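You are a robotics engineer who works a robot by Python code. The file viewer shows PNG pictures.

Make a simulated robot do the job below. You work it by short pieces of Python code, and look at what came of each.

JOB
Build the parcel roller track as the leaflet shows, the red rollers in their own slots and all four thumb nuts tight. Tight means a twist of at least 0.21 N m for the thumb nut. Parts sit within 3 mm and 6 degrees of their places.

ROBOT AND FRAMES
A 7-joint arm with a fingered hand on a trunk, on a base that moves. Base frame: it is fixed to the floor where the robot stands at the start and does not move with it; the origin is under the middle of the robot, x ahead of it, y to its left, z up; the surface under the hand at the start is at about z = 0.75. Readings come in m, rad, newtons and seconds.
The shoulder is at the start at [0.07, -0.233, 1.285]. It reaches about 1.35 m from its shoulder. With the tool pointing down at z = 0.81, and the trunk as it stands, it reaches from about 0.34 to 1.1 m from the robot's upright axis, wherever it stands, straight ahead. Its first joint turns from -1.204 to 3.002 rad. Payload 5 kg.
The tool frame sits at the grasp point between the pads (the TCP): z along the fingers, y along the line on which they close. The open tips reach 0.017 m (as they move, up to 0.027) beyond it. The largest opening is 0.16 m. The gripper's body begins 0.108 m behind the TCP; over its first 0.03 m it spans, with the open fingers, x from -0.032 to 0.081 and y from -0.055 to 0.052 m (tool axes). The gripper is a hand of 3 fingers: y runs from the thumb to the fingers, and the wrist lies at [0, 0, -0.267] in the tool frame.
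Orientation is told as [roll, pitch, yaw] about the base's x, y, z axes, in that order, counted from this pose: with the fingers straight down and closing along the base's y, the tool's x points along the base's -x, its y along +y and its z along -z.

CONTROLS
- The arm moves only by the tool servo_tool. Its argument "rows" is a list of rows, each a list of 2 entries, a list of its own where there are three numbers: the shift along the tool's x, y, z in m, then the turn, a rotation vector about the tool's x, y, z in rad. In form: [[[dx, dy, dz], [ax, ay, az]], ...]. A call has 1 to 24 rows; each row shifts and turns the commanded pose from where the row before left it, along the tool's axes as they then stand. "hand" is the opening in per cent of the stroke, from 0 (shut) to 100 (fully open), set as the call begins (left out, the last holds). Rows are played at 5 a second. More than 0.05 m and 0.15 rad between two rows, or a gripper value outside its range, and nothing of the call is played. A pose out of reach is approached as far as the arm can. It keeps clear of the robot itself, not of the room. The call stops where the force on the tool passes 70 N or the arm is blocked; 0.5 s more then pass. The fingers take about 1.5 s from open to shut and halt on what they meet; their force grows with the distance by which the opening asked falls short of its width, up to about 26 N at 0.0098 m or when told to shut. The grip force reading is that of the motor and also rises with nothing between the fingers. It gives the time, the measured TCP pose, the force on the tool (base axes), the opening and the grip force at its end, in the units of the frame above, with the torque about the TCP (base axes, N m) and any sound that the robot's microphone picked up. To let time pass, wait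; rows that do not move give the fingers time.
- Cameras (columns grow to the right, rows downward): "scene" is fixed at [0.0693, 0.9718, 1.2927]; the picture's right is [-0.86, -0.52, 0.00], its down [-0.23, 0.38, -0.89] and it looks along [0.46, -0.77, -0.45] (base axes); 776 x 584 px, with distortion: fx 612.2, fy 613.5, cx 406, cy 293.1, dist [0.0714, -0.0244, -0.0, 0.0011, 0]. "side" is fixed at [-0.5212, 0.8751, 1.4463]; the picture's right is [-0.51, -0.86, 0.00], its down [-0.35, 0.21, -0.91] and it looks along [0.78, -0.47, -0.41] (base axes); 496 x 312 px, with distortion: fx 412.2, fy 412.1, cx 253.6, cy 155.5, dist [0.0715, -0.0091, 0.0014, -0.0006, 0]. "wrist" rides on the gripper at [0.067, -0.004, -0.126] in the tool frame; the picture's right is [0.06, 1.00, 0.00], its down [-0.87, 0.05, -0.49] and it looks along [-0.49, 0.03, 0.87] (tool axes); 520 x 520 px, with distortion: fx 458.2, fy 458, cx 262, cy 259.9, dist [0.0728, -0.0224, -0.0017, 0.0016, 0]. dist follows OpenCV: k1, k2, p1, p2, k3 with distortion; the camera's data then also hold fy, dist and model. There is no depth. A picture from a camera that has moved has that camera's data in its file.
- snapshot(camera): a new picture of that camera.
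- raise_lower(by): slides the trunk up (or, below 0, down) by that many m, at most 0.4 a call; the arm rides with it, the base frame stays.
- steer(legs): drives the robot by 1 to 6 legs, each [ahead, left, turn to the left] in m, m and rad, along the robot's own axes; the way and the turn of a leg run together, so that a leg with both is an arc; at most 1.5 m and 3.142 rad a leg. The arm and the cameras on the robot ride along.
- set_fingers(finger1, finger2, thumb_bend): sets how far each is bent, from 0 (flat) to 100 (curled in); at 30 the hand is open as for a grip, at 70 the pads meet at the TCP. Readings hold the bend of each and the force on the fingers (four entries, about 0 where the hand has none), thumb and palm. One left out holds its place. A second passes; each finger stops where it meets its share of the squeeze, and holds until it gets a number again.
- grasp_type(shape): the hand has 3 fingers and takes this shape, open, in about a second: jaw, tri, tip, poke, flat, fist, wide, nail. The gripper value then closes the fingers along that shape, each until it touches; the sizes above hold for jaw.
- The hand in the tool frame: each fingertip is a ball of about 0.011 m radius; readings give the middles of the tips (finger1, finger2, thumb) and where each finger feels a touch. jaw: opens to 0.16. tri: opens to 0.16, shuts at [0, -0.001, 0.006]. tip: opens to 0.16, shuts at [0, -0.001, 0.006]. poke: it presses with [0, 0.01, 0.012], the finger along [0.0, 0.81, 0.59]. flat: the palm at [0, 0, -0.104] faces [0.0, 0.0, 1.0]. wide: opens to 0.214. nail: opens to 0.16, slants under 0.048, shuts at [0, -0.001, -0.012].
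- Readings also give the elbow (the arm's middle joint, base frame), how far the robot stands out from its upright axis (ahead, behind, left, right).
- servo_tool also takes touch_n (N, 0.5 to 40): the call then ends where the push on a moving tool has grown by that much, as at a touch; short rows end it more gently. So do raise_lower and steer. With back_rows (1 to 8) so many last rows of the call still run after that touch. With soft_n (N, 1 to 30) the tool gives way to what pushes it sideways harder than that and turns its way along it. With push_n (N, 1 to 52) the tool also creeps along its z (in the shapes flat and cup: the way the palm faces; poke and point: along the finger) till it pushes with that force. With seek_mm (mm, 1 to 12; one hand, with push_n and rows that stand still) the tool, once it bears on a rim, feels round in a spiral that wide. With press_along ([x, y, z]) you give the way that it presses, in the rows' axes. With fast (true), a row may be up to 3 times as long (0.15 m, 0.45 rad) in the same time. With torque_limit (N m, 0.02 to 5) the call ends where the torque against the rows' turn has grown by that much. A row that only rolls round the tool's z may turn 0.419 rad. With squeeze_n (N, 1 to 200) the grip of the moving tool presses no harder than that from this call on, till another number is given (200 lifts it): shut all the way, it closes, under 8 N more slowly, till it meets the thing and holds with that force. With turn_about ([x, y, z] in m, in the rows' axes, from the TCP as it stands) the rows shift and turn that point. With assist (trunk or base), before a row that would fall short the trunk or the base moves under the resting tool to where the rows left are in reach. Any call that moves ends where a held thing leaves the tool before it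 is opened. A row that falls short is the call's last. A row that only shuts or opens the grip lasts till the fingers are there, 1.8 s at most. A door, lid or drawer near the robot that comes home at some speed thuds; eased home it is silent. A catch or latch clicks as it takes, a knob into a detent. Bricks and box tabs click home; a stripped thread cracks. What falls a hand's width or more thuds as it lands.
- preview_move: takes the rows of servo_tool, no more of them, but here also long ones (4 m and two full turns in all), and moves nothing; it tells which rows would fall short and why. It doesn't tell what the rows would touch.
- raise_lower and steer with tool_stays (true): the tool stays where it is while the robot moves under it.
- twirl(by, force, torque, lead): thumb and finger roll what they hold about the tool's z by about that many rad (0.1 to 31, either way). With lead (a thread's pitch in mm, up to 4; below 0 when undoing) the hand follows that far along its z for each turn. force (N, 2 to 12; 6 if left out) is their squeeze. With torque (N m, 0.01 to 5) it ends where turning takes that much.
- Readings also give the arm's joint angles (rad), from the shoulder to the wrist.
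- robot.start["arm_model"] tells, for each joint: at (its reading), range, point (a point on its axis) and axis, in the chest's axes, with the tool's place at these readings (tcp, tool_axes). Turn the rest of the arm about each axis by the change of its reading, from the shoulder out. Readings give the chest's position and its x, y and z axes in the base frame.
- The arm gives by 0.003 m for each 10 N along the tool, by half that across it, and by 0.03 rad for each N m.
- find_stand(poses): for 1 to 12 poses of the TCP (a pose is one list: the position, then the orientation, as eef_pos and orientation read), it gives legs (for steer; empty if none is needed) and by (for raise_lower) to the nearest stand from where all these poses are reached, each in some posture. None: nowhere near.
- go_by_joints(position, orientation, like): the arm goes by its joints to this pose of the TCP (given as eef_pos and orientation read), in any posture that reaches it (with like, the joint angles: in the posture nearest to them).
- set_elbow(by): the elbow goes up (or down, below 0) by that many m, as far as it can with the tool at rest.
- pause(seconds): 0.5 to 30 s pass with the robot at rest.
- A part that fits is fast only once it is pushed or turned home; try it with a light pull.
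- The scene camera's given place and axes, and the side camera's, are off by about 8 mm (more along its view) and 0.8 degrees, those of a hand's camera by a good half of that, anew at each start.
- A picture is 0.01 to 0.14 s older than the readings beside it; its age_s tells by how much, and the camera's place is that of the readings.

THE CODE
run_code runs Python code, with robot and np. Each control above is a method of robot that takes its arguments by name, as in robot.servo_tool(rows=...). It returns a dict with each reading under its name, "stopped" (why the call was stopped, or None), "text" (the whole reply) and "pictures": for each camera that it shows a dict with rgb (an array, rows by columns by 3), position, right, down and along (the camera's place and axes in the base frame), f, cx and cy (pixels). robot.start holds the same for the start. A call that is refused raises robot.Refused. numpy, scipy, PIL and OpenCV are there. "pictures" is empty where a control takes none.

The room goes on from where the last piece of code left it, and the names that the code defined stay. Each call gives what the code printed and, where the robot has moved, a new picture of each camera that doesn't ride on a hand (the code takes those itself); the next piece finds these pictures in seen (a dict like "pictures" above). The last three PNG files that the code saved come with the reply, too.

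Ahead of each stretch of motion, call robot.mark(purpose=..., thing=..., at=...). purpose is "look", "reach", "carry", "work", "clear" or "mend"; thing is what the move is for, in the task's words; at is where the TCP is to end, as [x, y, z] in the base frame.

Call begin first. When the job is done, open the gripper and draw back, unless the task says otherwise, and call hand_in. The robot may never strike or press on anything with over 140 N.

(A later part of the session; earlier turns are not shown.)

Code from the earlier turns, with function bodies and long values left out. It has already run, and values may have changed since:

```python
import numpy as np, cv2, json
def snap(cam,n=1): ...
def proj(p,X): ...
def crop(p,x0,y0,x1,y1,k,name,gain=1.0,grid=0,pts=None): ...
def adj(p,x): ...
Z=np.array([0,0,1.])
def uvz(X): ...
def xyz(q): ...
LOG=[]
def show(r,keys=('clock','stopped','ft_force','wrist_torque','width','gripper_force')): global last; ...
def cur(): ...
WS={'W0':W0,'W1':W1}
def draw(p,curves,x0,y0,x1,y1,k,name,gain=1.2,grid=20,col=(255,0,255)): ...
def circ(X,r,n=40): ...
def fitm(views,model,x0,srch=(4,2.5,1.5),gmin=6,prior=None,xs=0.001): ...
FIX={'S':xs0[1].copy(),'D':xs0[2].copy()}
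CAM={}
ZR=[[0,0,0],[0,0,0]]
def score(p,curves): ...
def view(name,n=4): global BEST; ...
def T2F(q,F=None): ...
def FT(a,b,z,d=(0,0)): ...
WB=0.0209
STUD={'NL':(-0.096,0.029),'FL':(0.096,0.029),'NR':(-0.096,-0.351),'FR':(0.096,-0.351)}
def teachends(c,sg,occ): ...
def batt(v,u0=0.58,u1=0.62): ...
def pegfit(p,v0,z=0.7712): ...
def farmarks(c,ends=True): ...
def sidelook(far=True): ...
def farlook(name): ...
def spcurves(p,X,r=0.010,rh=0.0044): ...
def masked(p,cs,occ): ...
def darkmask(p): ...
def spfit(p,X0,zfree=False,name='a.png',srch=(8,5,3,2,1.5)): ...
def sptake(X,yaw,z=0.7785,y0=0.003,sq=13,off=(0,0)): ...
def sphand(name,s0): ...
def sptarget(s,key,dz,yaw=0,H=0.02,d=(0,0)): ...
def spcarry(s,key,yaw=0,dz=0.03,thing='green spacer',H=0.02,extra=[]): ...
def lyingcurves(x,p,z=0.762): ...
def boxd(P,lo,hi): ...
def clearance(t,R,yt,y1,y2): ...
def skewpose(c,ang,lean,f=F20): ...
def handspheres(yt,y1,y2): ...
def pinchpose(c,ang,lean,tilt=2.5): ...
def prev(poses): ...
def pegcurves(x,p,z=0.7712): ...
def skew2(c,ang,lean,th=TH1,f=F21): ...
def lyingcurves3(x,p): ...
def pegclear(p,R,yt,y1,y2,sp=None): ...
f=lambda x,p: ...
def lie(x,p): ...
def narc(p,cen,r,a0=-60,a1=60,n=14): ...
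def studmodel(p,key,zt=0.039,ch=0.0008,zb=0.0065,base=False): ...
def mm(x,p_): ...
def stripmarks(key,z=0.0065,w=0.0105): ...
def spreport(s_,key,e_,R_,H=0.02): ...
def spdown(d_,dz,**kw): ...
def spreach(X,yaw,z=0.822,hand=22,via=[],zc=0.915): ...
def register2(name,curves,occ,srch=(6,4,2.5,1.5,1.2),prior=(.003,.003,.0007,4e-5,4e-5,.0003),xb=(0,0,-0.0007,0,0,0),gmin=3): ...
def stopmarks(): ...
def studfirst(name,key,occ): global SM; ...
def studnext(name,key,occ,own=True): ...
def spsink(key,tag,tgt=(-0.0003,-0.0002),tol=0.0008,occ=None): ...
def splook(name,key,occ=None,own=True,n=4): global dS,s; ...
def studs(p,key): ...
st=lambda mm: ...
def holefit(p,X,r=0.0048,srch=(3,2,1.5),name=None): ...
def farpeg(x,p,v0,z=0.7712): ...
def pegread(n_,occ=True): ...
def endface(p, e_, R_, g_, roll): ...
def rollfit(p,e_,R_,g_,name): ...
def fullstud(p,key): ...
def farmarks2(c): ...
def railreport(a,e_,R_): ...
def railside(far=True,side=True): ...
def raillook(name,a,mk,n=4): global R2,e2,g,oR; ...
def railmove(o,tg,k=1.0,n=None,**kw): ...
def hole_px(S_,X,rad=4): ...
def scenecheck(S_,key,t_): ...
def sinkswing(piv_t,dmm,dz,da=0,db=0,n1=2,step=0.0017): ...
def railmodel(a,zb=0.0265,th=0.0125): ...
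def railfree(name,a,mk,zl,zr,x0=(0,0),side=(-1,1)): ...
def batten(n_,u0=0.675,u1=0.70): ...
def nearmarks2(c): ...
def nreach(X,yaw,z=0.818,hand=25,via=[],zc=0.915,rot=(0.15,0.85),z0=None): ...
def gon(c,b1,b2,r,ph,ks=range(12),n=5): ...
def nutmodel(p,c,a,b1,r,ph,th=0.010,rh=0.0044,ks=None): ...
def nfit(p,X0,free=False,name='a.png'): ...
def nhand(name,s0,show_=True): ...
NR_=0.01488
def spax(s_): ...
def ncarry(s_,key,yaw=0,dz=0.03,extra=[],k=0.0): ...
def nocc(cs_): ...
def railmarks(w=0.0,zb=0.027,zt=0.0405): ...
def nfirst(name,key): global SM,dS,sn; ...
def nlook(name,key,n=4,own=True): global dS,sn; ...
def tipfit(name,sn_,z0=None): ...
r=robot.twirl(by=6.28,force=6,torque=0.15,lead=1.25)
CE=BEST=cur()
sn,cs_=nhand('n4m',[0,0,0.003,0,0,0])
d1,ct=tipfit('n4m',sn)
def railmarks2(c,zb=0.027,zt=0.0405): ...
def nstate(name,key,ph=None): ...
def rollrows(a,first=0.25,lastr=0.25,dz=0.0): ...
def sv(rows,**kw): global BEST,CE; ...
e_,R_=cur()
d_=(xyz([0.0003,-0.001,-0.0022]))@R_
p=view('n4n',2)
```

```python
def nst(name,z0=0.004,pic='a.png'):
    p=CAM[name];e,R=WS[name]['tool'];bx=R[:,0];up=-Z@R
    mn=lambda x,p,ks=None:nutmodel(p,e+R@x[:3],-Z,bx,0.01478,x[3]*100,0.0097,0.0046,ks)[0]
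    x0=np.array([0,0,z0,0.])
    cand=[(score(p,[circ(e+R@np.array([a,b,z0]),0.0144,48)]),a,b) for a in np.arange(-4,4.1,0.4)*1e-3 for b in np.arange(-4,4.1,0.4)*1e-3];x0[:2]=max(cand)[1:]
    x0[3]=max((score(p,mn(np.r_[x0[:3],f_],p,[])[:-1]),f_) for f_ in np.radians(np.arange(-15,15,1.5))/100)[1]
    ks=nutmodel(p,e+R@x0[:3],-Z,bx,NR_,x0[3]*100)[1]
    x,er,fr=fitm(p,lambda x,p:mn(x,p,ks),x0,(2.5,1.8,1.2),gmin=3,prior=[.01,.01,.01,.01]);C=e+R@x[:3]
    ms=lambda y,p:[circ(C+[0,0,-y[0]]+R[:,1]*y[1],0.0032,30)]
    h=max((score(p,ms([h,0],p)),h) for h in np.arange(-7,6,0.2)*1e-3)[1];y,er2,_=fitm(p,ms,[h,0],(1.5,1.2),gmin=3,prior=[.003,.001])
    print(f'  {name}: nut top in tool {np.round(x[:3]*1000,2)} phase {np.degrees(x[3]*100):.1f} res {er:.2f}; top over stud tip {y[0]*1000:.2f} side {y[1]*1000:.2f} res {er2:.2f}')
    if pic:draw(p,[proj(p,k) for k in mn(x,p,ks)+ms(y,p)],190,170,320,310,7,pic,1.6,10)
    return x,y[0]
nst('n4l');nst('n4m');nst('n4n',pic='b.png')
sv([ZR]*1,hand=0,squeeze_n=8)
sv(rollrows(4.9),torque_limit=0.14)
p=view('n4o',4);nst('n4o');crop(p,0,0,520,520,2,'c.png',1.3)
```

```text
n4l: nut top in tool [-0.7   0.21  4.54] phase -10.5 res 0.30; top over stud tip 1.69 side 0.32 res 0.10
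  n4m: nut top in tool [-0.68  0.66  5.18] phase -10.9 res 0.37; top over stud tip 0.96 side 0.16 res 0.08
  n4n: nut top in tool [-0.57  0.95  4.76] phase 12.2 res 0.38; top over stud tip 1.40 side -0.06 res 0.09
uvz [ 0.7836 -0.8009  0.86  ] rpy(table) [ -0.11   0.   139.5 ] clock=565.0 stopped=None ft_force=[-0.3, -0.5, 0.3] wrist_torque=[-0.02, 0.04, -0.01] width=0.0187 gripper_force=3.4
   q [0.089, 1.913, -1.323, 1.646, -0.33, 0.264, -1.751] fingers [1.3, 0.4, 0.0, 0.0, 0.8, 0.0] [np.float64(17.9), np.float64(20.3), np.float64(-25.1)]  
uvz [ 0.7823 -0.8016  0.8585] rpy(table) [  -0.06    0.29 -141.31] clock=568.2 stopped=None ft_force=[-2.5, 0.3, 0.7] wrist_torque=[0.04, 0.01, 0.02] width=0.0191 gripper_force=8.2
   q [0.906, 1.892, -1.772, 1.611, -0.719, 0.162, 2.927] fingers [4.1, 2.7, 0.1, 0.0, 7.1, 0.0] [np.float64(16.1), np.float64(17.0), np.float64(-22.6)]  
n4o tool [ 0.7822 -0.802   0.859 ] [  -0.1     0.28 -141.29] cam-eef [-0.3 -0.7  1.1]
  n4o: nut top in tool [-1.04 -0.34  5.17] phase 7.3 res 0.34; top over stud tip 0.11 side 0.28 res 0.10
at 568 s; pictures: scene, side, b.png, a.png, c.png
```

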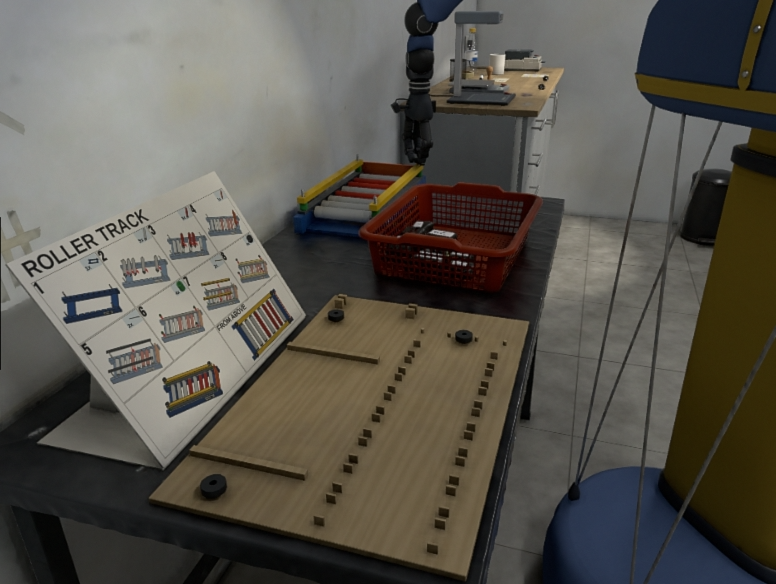

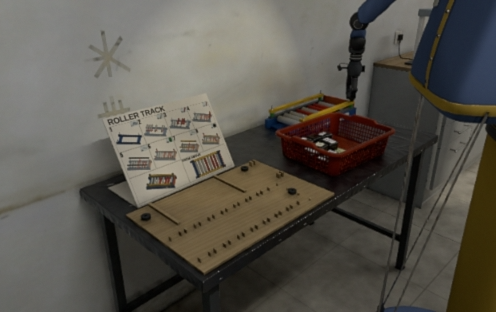

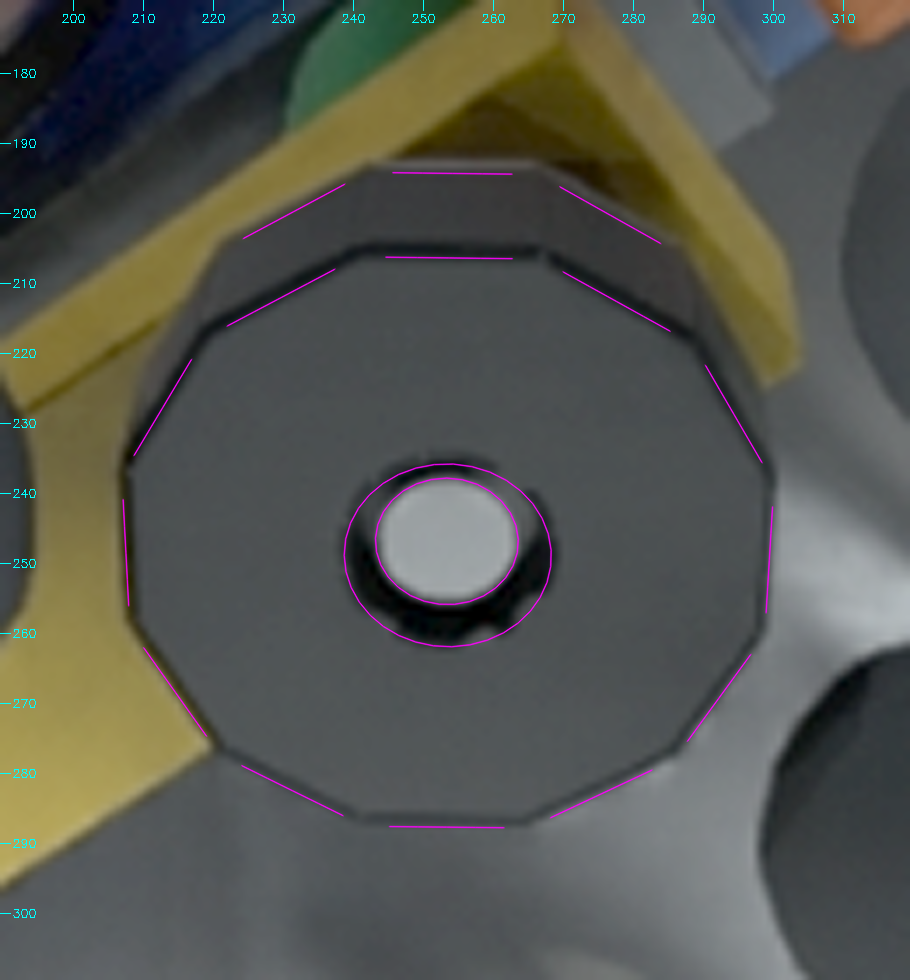

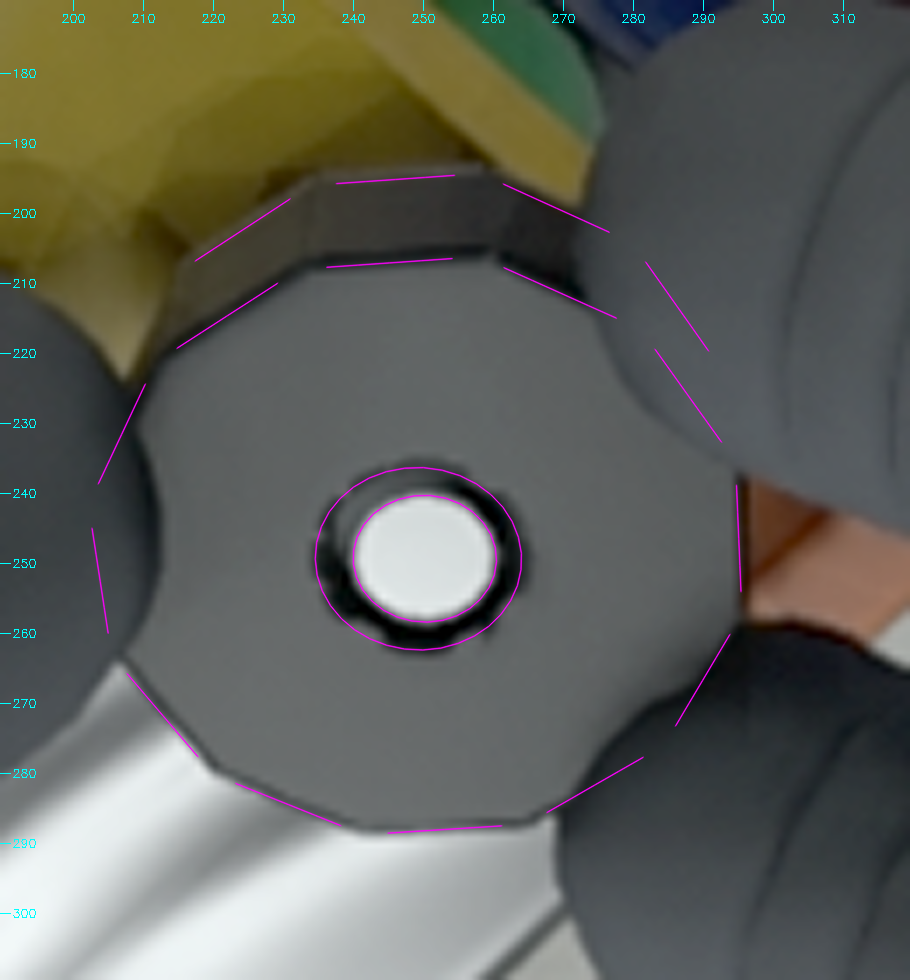

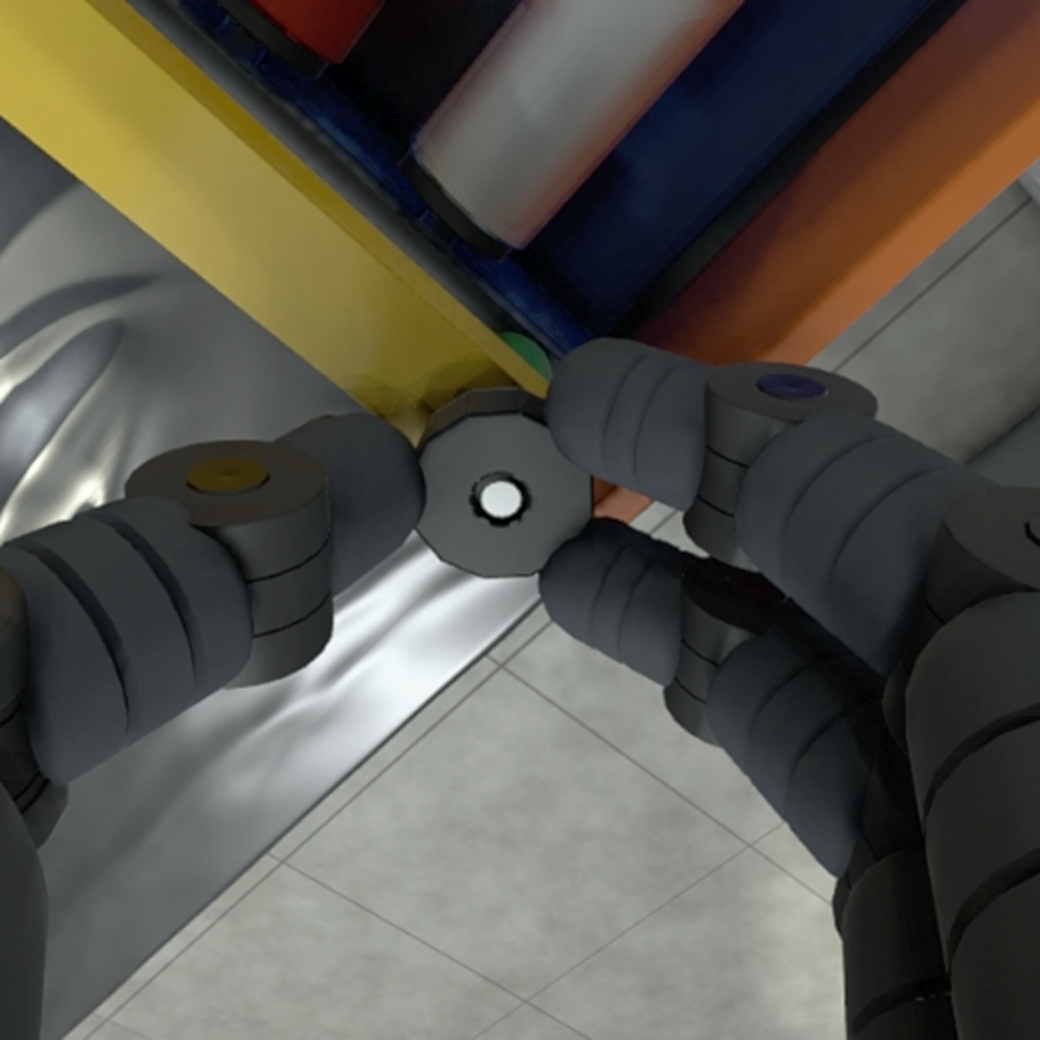

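```python
def cycle(a,tgt,name=None,hand=20,sq=8,tl=0.14,back=None):
    e_,R_=cur();d=np.array(tgt)-uvz(e_);d[:2]*=0.7*(np.abs(d[:2])>0.0008);d[2]*=(abs(d[2])>0.0004)
    sv([[list(xyz(d)@R_),[0,0,0]]]+rollrows(-(back or a)),hand=hand)
    sv([ZR],hand=0,squeeze_n=sq)
    r=sv(rollrows(a),torque_limit=tl)
    if name:view(name,3);x,h=nst(name);return r,x,h
    return r,None,None
h=0.0001
for i in range(2):
    zt_=max(0.8560,0.8545+h+0.0032)
    r,x,h=cycle(4.9,(0.7828,-0.8010,zt_),'n4p%d'%i)
    if r['stopped']:break
```

```text
uvz [ 0.7838 -0.8008  0.8592] rpy(table) [ -0.11   0.06 140.07] clock=572.2 stopped=None ft_force=[-0.3, -0.2, -0.2] wrist_torque=[0.02, 0.01, -0.01] width=0.0326 gripper_force=0.0
   q [0.072, 1.911, -1.312, 1.642, -0.325, 0.264, -1.756] fingers [0.1, 0.0, 0.0, 0.0, 0.1, 0.1] [np.float64(25.9), np.float64(26.0), np.float64(-27.1)]  
uvz [ 0.7834 -0.8011  0.8593] rpy(table) [ -0.06   0.11 139.84] clock=573.3 stopped=None ft_force=[-0.7, -1.0, 0.6] wrist_torque=[-0.02, 0.0, 0.0] width=0.02 gripper_force=4.3
   q [0.072, 1.911, -1.312, 1.642, -0.326, 0.262, -1.752] fingers [1.5, 0.0, 0.1, 0.0, 0.8, 0.0] [np.float64(17.0), np.float64(21.6), np.float64(-25.1)]  
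uvz [ 0.7833 -0.8016  0.8585] rpy(table) [  -0.4     0.23 -141.2 ] clock=576.5 stopped=None ft_force=[-1.8, 1.1, 0.2] wrist_torque=[0.01, -0.01, 0.03] width=0.0176 gripper_force=6.6
   q [0.92, 1.894, -1.778, 1.609, -0.726, 0.166, 2.922] fingers [3.9, 3.1, 0.0, 0.0, 6.7, 0.0] [np.float64(15.3), np.float64(18.1), np.float64(-23.6)]  
n4p0 tool [ 0.7818 -0.8006  0.859 ] [  -0.47    0.25 -141.16] cam-eef [-3.   1.9  1. ]
  n4p0: nut top in tool [-1.63 -0.46  5.78] phase 13.4 res 0.26; top over stud tip -0.58 side 0.24 res 0.16
uvz [ 0.7834 -0.8013  0.8569] rpy(table) [ -0.11  -0.23 140.01] clock=579.9 stopped=None ft_force=[0.1, -0.3, 0.5] wrist_torque=[-0.04, 0.0, -0.03] width=0.032 gripper_force=0.2
   q [0.094, 1.902, -1.325, 1.637, -0.337, 0.265, -1.763] fingers [0.0, 0.0, 0.0, 0.0, 0.0, 0.0] [np.float64(27.0), np.float64(27.2), np.float64(-28.1)]  
uvz [ 0.7833 -0.8014  0.8566] rpy(table) [ -0.11  -0.11 139.78] clock=581.0 stopped=None ft_force=[1.1, 0.3, 1.2] wrist_torque=[-0.02, 0.0, -0.03] width=0.0209 gripper_force=5.1
   q [0.096, 1.902, -1.325, 1.637, -0.339, 0.265, -1.758] fingers [1.6, 1.9, 0.1, 0.0, 4.0, 0.1] [np.float64(18.0), np.float64(20.6), np.float64(-23.9)]  
uvz [ 0.7825 -0.8012  0.8573] rpy(table) [   0.      0.17 -141.08] clock=584.2 stopped=None ft_force=[-3.1, -0.8, 0.1] wrist_torque=[0.01, 0.02, 0.06] width=0.0194 gripper_force=7.9
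   q [0.895, 1.894, -1.759, 1.614, -0.724, 0.164, 2.927] fingers [4.1, 2.9, 0.0, 0.1, 6.6, 0.0] [np.float64(17.2), np.float64(18.0), np.float64(-23.1)]  
n4p1 tool [ 0.782  -0.8009  0.8567] [  -0.08    0.12 -141.11] cam-eef [-1.1  0.6 -1.3]
  n4p1: nut top in tool [-0.97  0.08  4.94] phase -15.1 res 0.40; top over stud tip -1.65 side 0.24 res 0.09
at 584 s; pictures: scene, side, a.png
```

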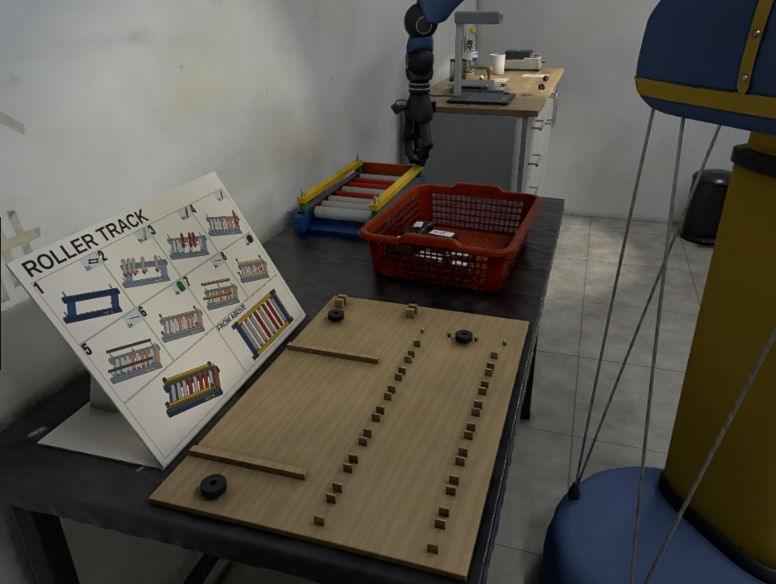

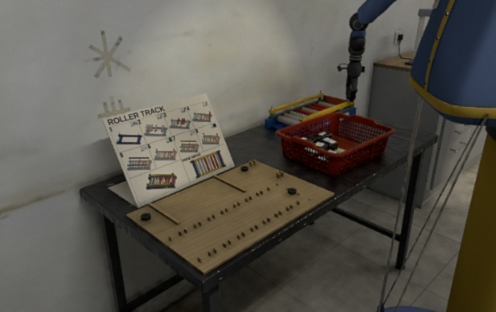

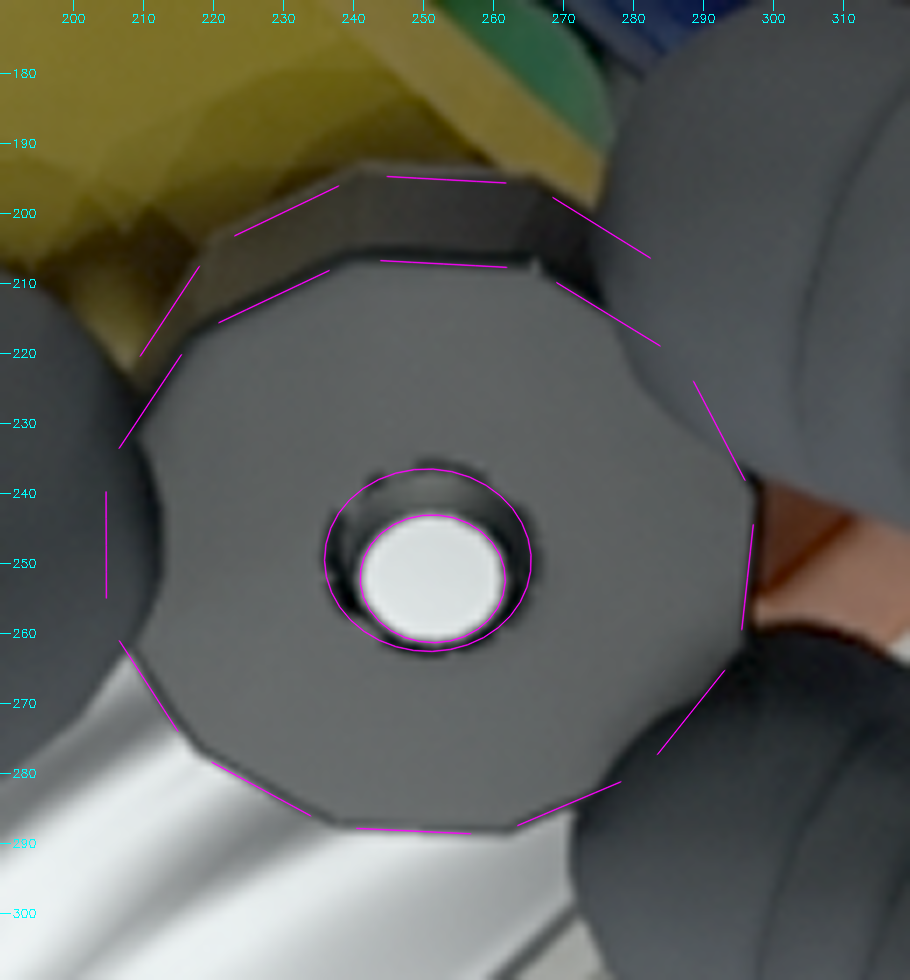

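```python
for i in range(2):
    r,x,h=cycle(4.9,(0.7828,-0.8010,0.8560),'n4q%d'%i)
    if r['stopped']:break
```

```text
uvz [ 0.7835 -0.8017  0.8562] rpy(table) [ -0.29   0.   140.01] clock=587.5 stopped=None ft_force=[0.1, 0.2, 0.2] wrist_torque=[0.04, -0.03, -0.01] width=0.0309 gripper_force=0.0
   q [0.094, 1.906, -1.328, 1.641, -0.328, 0.262, -1.763] fingers [0.0, 0.0, 0.0, 0.0, 0.1, 0.0] [np.float64(25.8), np.float64(26.9), np.float64(-28.0)]  
uvz [ 0.7832 -0.8017  0.8565] rpy(table) [ -0.46   0.06 139.78] clock=588.6 stopped=None ft_force=[-0.5, -0.6, 0.2] wrist_torque=[-0.05, 0.01, -0.01] width=0.0195 gripper_force=5.5
   q [0.094, 1.906, -1.328, 1.641, -0.328, 0.262, -1.758] fingers [1.3, 1.9, 0.0, 0.0, 2.3, 0.0] [np.float64(17.0), np.float64(20.6), np.float64(-24.2)]  
uvz [ 0.7836 -0.8011  0.857 ] rpy(table) [  -0.29    0.29 -141.2 ] clock=591.7 stopped=None ft_force=[-0.9, 0.3, -0.3] wrist_torque=[-0.02, 0.01, 0.07] width=0.0195 gripper_force=8.1
   q [0.911, 1.892, -1.775, 1.611, -0.723, 0.161, 2.925] fingers [4.5, 3.1, 0.0, 0.0, 6.1, 0.0] [np.float64(15.8), np.float64(17.8), np.float64(-23.3)]  
n4q0 tool [ 0.7825 -0.8005  0.8563] [  -0.22    0.28 -141.18] cam-eef [-2.3  1.3 -1.4]
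  n4q0: nut top in tool [-1.57 -0.15  4.58] phase 11.7 res 0.36; top over stud tip -2.42 side 0.17 res 0.17
uvz [ 0.7837 -0.8013  0.857 ] rpy(table) [ -0.11  -0.34 139.78] clock=595.1 stopped=None ft_force=[0.2, -0.1, -0.5] wrist_torque=[0.0, -0.04, -0.03] width=0.033 gripper_force=0.1
   q [0.103, 1.899, -1.33, 1.635, -0.34, 0.265, -1.763] fingers [0.0, 0.0, 0.0, 0.0, 0.1, 0.0] [np.float64(26.8), np.float64(27.0), np.float64(-28.0)]  
uvz [ 0.7833 -0.8014  0.8569] rpy(table) [ -0.06  -0.29 139.55] clock=596.4 stopped=None ft_force=[0.0, 0.1, -0.4] wrist_torque=[0.0, -0.01, -0.01] width=0.0204 gripper_force=5.3
   q [0.103, 1.899, -1.332, 1.635, -0.34, 0.265, -1.758] fingers [1.9, 1.7, 0.0, 0.0, 3.6, 0.0] [np.float64(18.1), np.float64(18.3), np.float64(-23.8)]  
uvz [ 0.7837 -0.8014  0.8556] rpy(table) [  -0.29    0.   -141.25] clock=599.6 stopped=None ft_force=[-3.3, 0.7, -0.5] wrist_torque=[-0.01, -0.02, 0.08] width=0.015 gripper_force=8.0
   q [0.899, 1.892, -1.763, 1.611, -0.726, 0.164, 2.927] fingers [1.5, 2.1, 0.0, 0.0, 6.9, 0.0] [np.float64(11.4), np.float64(13.6), np.float64(-21.3)]  
n4q1 tool [ 0.7827 -0.8012  0.8553] [  -0.26    0.02 -141.2 ] cam-eef [-2.1  0.4 -0.6]
  n4q1: nut top in tool [-1.45 -0.95  4.82] phase 10.7 res 0.30; top over stud tip -2.97 side 0.29 res 0.21
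at 600 s; pictures: scene, side, a.png
```

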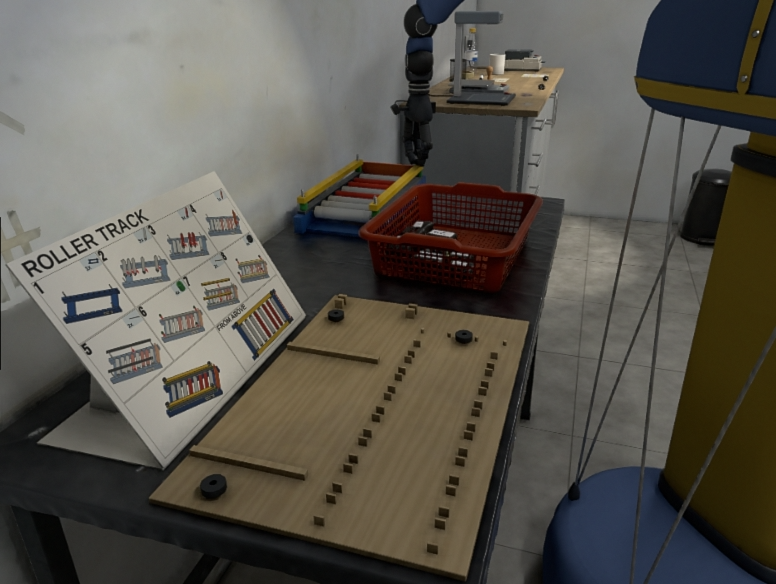

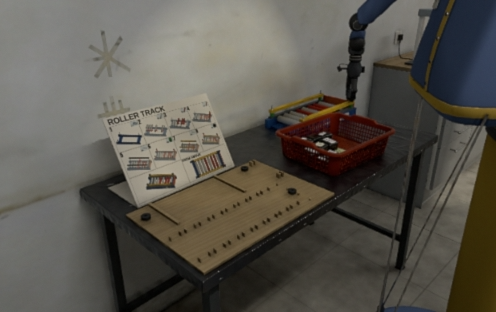

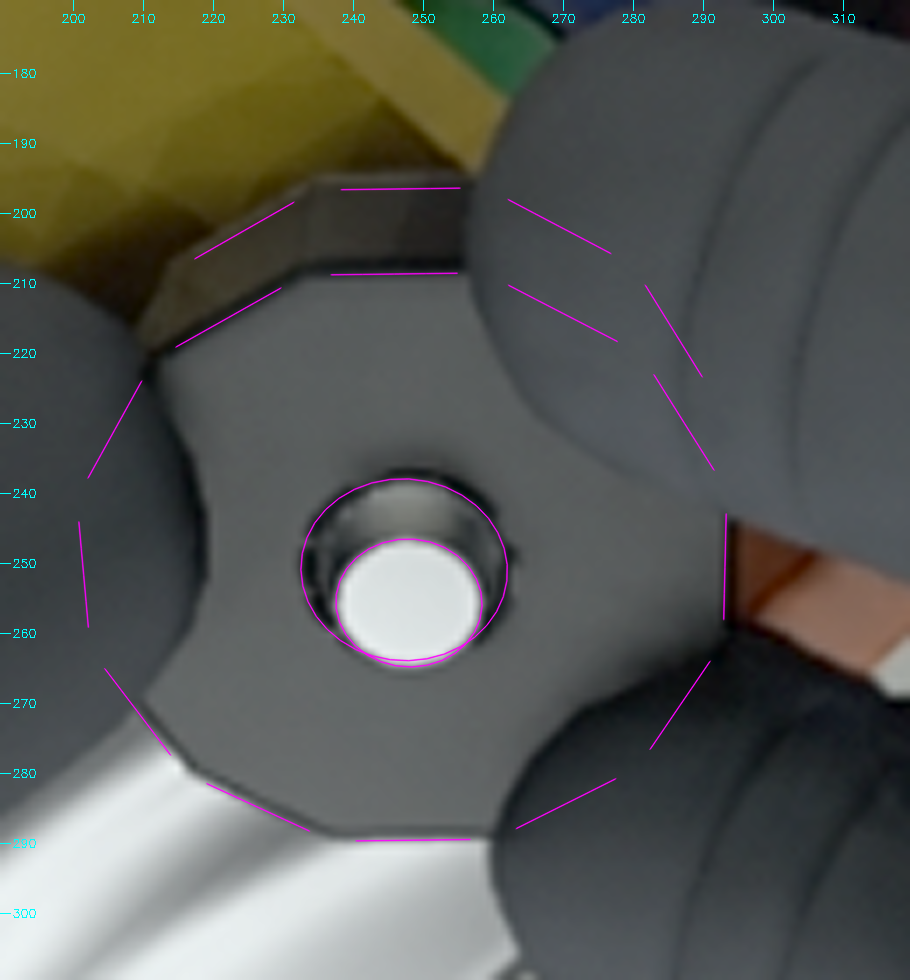

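```python
print(last['text'])
for l in LOG[-10:]:
    print(l['clock'],l['fingertips'],l.get('touch'),l['finger forces'])
crop(CAM['n4q1'],0,0,520,520,2,'b.png',1.5)
pS=adj(snap('scene',6),FIX['S']);c=proj(pS,BEST[0]).round().astype(int);crop(pS,c[0]-35,c[1]-35,c[0]+35,c[1]+30,13,'a.png',1.7,10)
```

```text
clock: 599.6
eef_pos: [0.9584, -0.5813, 0.8556]
orientation: [-0.005, 0.0, -2.214]
ft_force: [-3.3, 0.7, -0.5]
wrist_torque: [-0.01, -0.02, 0.08]
width: 0.015
gripper_force: 8.0
shape: tip
bend: [70.0, 69.0, 65.0]
finger forces: [1.5, 2.1, 0.0, 0.0, 6.9, 0.0]
fingertips: [[0.0154, 0.0114, 0.0047], [-0.0156, 0.0136, 0.0047], [-0.0003, -0.0213, 0.0038]]
touch: [[0.0096, 0.0086, 0.0056], [-0.0122, 0.0089, 0.0052], [0.0009, -0.0147, 0.0037]]
joint angles: [0.899, 1.892, -1.763, 1.611, -0.726, 0.164, 2.927]
elbow: [0.6684, -0.6807, 1.5284]
joints allow a turn about the tool's z of: [0.175, -6.283]
trunk travel left (down, up): [-0.839, 0.101]
robot x, y, heading: [0.0685, -0.1865, 0.941]
stands out: [0.296, 0.28, 0.28, 1.019]
chest position: [0.0763, -0.1928, 1.4457]
chest axes: [[0.5896, 0.8077, -0.0004], [-0.8077, 0.5896, 0.0071], [0.0059, -0.0039, 1.0]]
576.5 [[0.0148, 0.0153, 0.0058], [-0.0153, 0.0181, 0.006], [-0.0002, -0.0236, 0.0048]] [[0.0097, 0.0086, 0.006], [-0.009, 0.0121, 0.0059], [-0.0011, -0.0141, 0.0052]] [3.9, 3.1, 0.0, 0.0, 6.7, 0.0]
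579.9 [[0.0155, 0.027, 0.0069], [-0.0146, 0.0272, 0.0063], [-0.0001, -0.0281, 0.005]] None [0.0, 0.0, 0.0, 0.0, 0.0, 0.0]
581.0 [[0.0152, 0.018, 0.0061], [-0.0156, 0.0206, 0.0056], [-0.0011, -0.0239, 0.0052]] [[0.01, 0.009, 0.0061], [-0.0092, 0.0127, 0.0062], [-0.0023, -0.0144, 0.005]] [1.6, 1.9, 0.1, 0.0, 4.0, 0.1]
584.2 [[0.0148, 0.0172, 0.0054], [-0.0151, 0.018, 0.005], [0.0002, -0.0231, 0.0052]] [[0.0095, 0.0102, 0.006], [-0.007, 0.0119, 0.0048], [-0.0007, -0.0143, 0.0041]] [4.1, 2.9, 0.0, 0.1, 6.6, 0.0]
587.5 [[0.015, 0.0258, 0.0066], [-0.0151, 0.0269, 0.0062], [0.0013, -0.028, 0.0049]] None [0.0, 0.0, 0.0, 0.0, 0.1, 0.0]
588.6 [[0.0145, 0.017, 0.0066], [-0.0144, 0.0206, 0.0066], [0.0002, -0.0242, 0.0051]] [[0.0098, 0.0104, 0.0072], [-0.0099, 0.0133, 0.0074], [-0.0024, -0.0144, 0.0049]] [1.3, 1.9, 0.0, 0.0, 2.3, 0.0]
591.7 [[0.0152, 0.0158, 0.0057], [-0.0149, 0.0178, 0.0058], [-0.0005, -0.0233, 0.0047]] [[0.0101, 0.0094, 0.0061], [-0.0093, 0.0109, 0.0058], [0.0, -0.0145, 0.0054]] [4.5, 3.1, 0.0, 0.0, 6.1, 0.0]
595.1 [[0.0146, 0.0268, 0.0063], [-0.0155, 0.027, 0.0053], [-0.0002, -0.028, 0.0049]] None [0.0, 0.0, 0.0, 0.0, 0.1, 0.0]
596.4 [[0.0147, 0.0181, 0.0062], [-0.0148, 0.0183, 0.0059], [0.0, -0.0238, 0.0046]] [[0.0101, 0.0094, 0.0057], [-0.0088, 0.0131, 0.0062], [-0.0015, -0.0138, 0.005]] [1.9, 1.7, 0.0, 0.0, 3.6, 0.0]
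599.6 [[0.0154, 0.0114, 0.0047], [-0.0156, 0.0136, 0.0047], [-0.0003, -0.0213, 0.0038]] [[0.0096, 0.0086, 0.0056], [-0.0122, 0.0089, 0.0052], [0.0009, -0.0147, 0.0037]] [1.5, 2.1, 0.0, 0.0, 6.9, 0.0]
at 600 s; pictures: b.png, a.png
```

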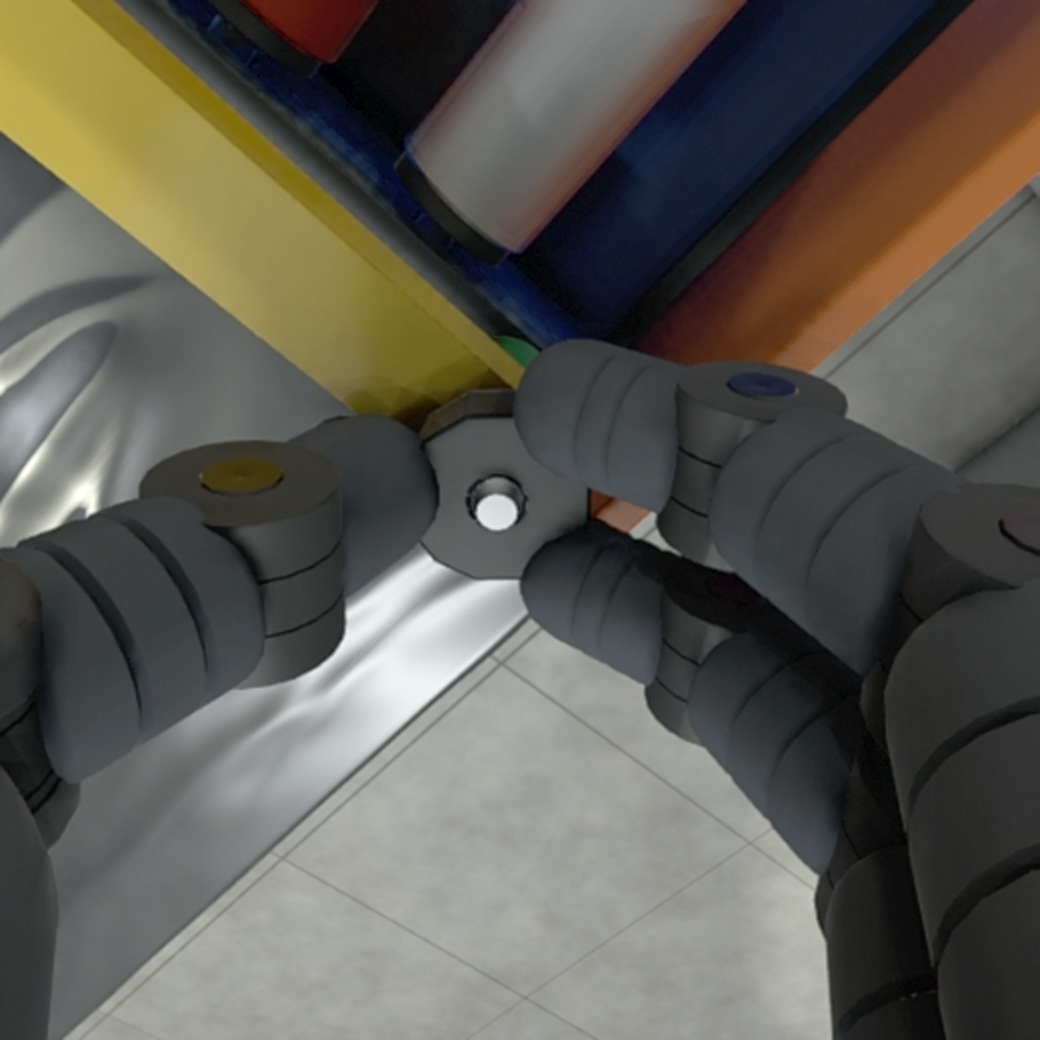

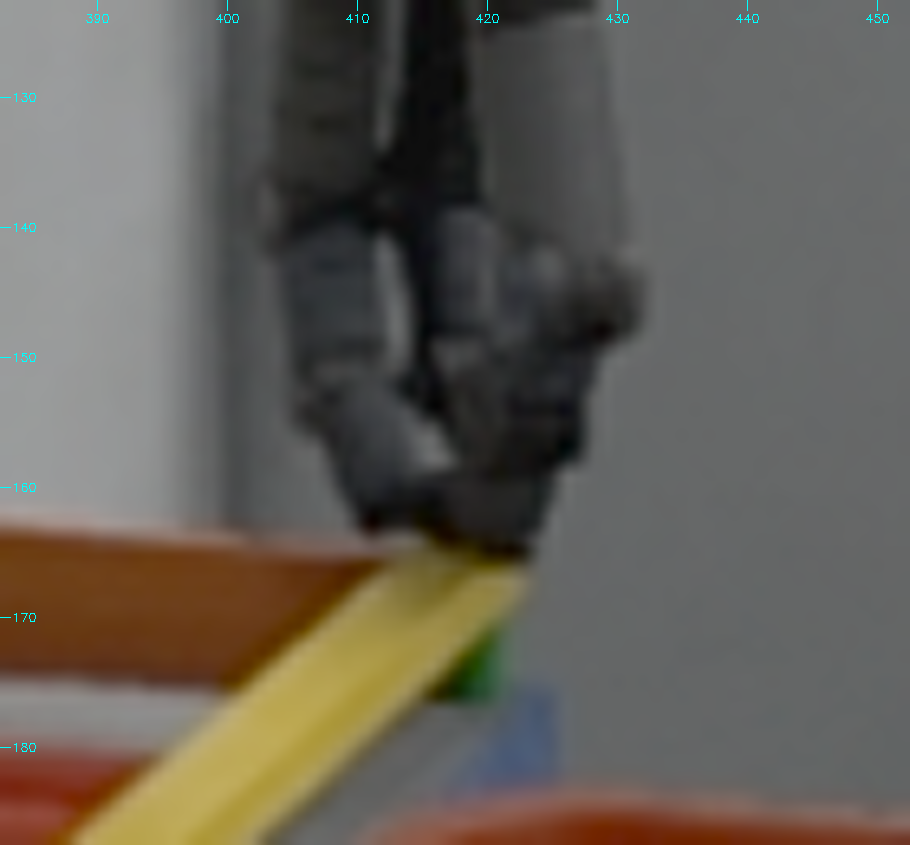

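```python
e_,R_=cur();d=np.array([0.7826,-0.8010,0.8553])-uvz(e_);d[:2]*=0.7
sv([[list(xyz(d)@R_),[0,0,0]]]+rollrows(-4.35),hand=20)
view('n4r',3);nst('n4r',pic='b.png')
sv([ZR]*2,hand=0,squeeze_n=16);print(last['fingertips'],last.get('touch'),last.get('mean force'))
r=sv([[[0,0,0],[0,0,0.06]]]*10,torque_limit=0.25);print(last['fingertips'],last.get('touch'))
view('n4s',3);nst('n4s');
```

```text
uvz [ 0.783  -0.8013  0.8556] rpy(table) [  0.    -0.11 108.33] clock=603.6 stopped=None ft_force=[0.2, 0.5, 0.2] wrist_torque=[0.02, -0.02, -0.01] width=0.0328 gripper_force=0.0
   q [0.209, 1.895, -1.386, 1.639, -0.393, 0.25, -1.246] fingers [0.0, 0.1, 0.1, 0.0, 0.0, 0.1] [np.float64(26.0), np.float64(27.5), np.float64(-27.6)]  
n4r tool [ 0.7824 -0.8006  0.8555] [ -0.06  -0.1  108.45] cam-eef [-1.3  1.4 -0.1]
  n4r: nut top in tool [0.27 0.48 4.03] phase -10.2 res 0.29; top over stud tip -2.94 side -0.20 res 0.28
uvz [ 0.783  -0.8016  0.8558] rpy(table) [ -0.17  -0.11 108.21] clock=605.1 stopped=None ft_force=[-0.1, 0.5, -0.7] wrist_torque=[-0.03, 0.01, -0.06] width=0.0203 gripper_force=15.1
   q [0.209, 1.895, -1.386, 1.639, -0.394, 0.25, -1.241] fingers [5.2, 3.7, 0.0, 0.0, 8.8, 0.0] [np.float64(17.7), np.float64(16.9), np.float64(-24.4)]  
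[[0.0155, 0.0177, 0.0062], [-0.0153, 0.0169, 0.0057], [0.0006, -0.0244, 0.0039]] [[0.0114, 0.0101, 0.0059], [-0.0077, 0.0137, 0.0061], [-0.0022, -0.0142, 0.0038]] [-0.15, -0.19, 0.35]
uvz [ 0.7812 -0.8018  0.8551] rpy(table) [ 0.23  0.06 92.17] clock=607.2 stopped=stopped in row 6: the torque grew by the amount asked; the commanded pose is now the measured one ft_force=[1.1, -2.7, 0.5] wrist_torque=[-0.02, 0.02, 0.15] width=0.0192 gripper_force=15.8
   q [0.25, 1.892, -1.405, 1.635, -0.422, 0.246, -0.974] fingers [12.0, 5.7, 0.1, 0.0, 13.4, 0.0] [np.float64(15.1), np.float64(17.2), np.float64(-23.2)]  
[[0.0146, 0.0151, 0.0061], [-0.0149, 0.0172, 0.0049], [-0.0002, -0.0232, 0.0039]] [[0.0103, 0.0103, 0.0055], [-0.01, 0.0108, 0.0052], [0.0006, -0.0145, 0.0042]]
n4s tool [ 0.7814 -0.8024  0.8556] [ 0.18  0.06 92.17] cam-eef [ 0.4 -1.4  1. ]
  n4s: nut top in tool [-1.26  0.05  4.82] phase 7.0 res 0.34; top over stud tip -3.14 side -0.05 res 0.37
at 607 s; pictures: scene, side, b.png, a.png
```

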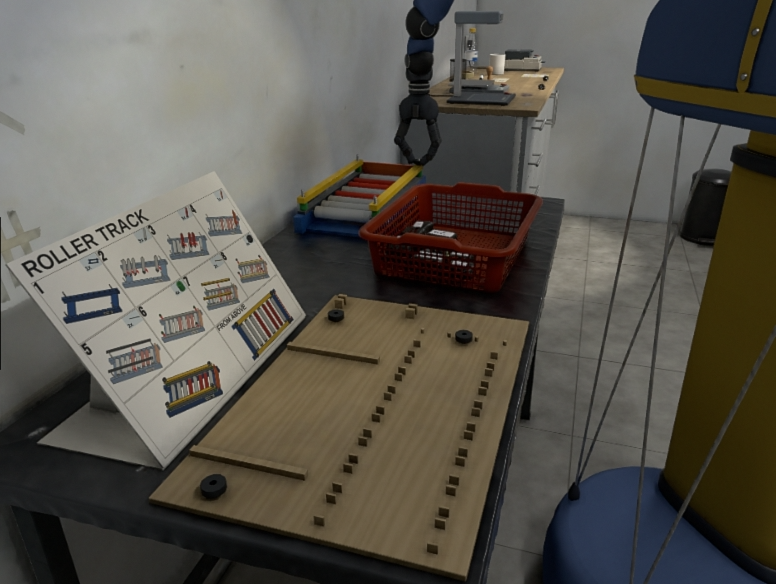

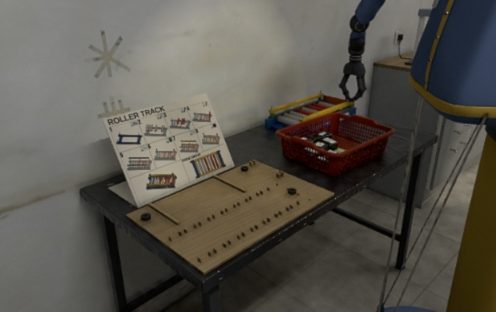

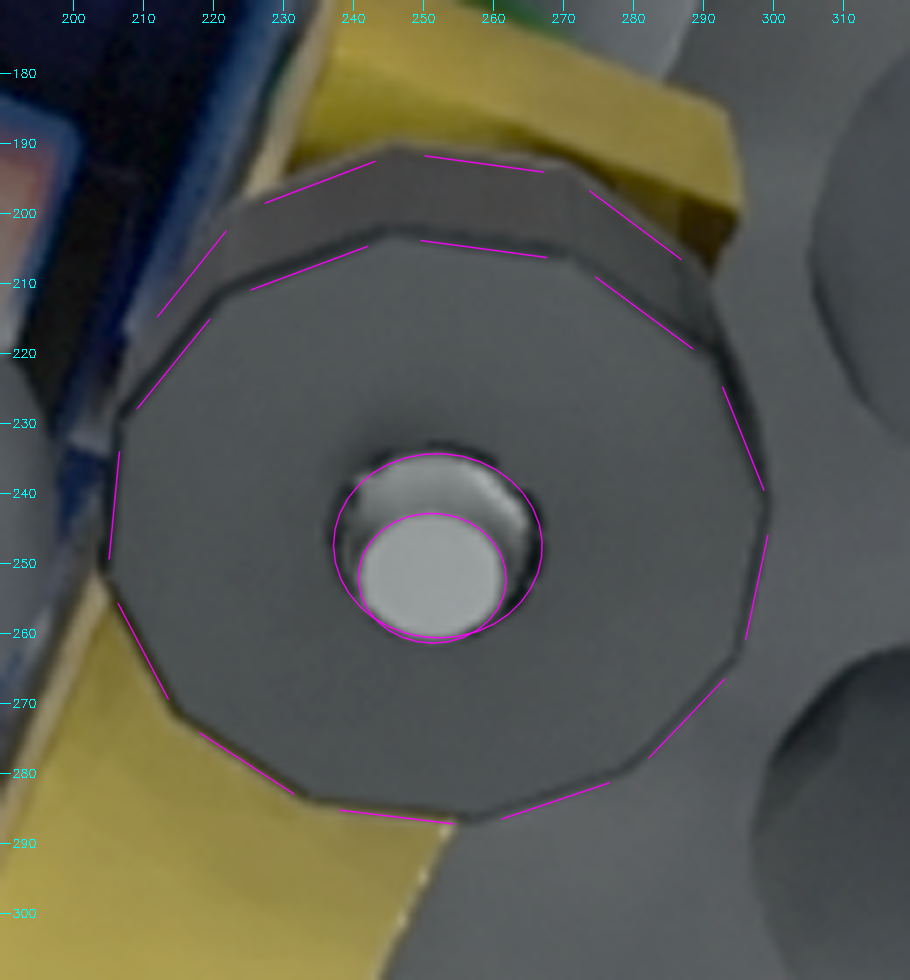

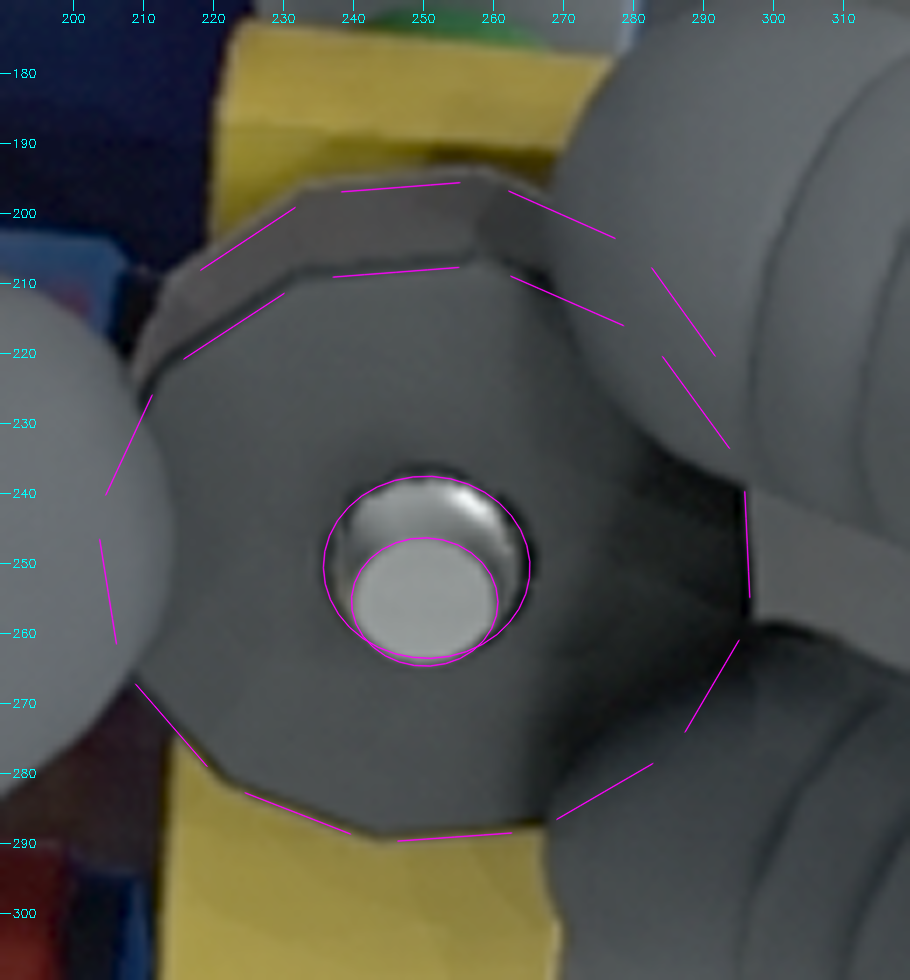

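```python
def tq(n=8):
    v=[]
    for _ in range(n):
        r=robot.snapshot(camera='wrist');v.append(r['wrist_torque'][2] if 'wrist_torque' in r else np.nan)
    return np.round(v,2),round(float(np.mean(v)),3)
print(tq())
```

```text
(array([nan, nan, nan, nan, nan, nan, nan, nan]), nan)
at 607 s; pictures: none, as the robot has not moved
```

```python
r=sv([ZR]*3,hand=0,squeeze_n=22);t0=r['wrist_torque'][2];print(r['text'].split('\n')[3:7])
lim=float(np.clip(0.33-max(t0,0),0.12,0.33));print(lim)
r=sv([[[0,0,0],[0,0,0.05]]]*10,torque_limit=lim);print(last['fingertips'],last.get('touch'))
view('n4t',3);nst('n4t');
```

```text
uvz [ 0.7813 -0.8018  0.855 ] rpy(table) [ 0.23  0.06 92.11] clock=607.9 stopped=None ft_force=[1.0, -1.5, -0.2] wrist_torque=[-0.02, 0.01, 0.19] width=0.019 gripper_force=21.8
   q [0.25, 1.892, -1.405, 1.635, -0.422, 0.246, -0.974] fingers [14.7, 8.4, 0.0, 0.0, 18.3, 0.1] [np.float64(15.1), np.float64(17.0), np.float64(-23.2)]  
['ft_force: [1.0, -1.5, -0.2]', 'mean force: [1.0, -1.88, -0.33]', 'wrist_torque: [-0.02, 0.01, 0.19]', 'width: 0.019']
0.14
uvz [ 0.7812 -0.8019  0.8551] rpy(table) [ 0.23 -0.11 84.03] clock=609.3 stopped=stopped in row 4: the torque grew by the amount asked; the commanded pose is now the measured one ft_force=[2.0, -0.7, 0.4] wrist_torque=[-0.02, -0.01, 0.22] width=0.019 gripper_force=22.1
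   q [0.271, 1.89, -1.417, 1.634, -0.429, 0.248, -0.838] fingers [15.3, 8.0, 0.0, 0.1, 18.6, 0.0] [np.float64(15.1), np.float64(16.8), np.float64(-23.2)]  
[[0.0146, 0.0151, 0.0061], [-0.0147, 0.0168, 0.0052], [-0.0002, -0.0232, 0.0039]] [[0.0096, 0.0096, 0.0052], [-0.0096, 0.0108, 0.0051], [0.0012, -0.0142, 0.0042]]
n4t tool [ 0.7812 -0.8018  0.855 ] [ 0.18 -0.05 84.09] cam-eef [ 0.   0.1 -0.2]
  n4t: nut top in tool [-1.53 -0.07  5.19] phase 3.9 res 0.38; top over stud tip -3.23 side 0.17 res 0.31
at 609 s; pictures: scene, side, a.png
```

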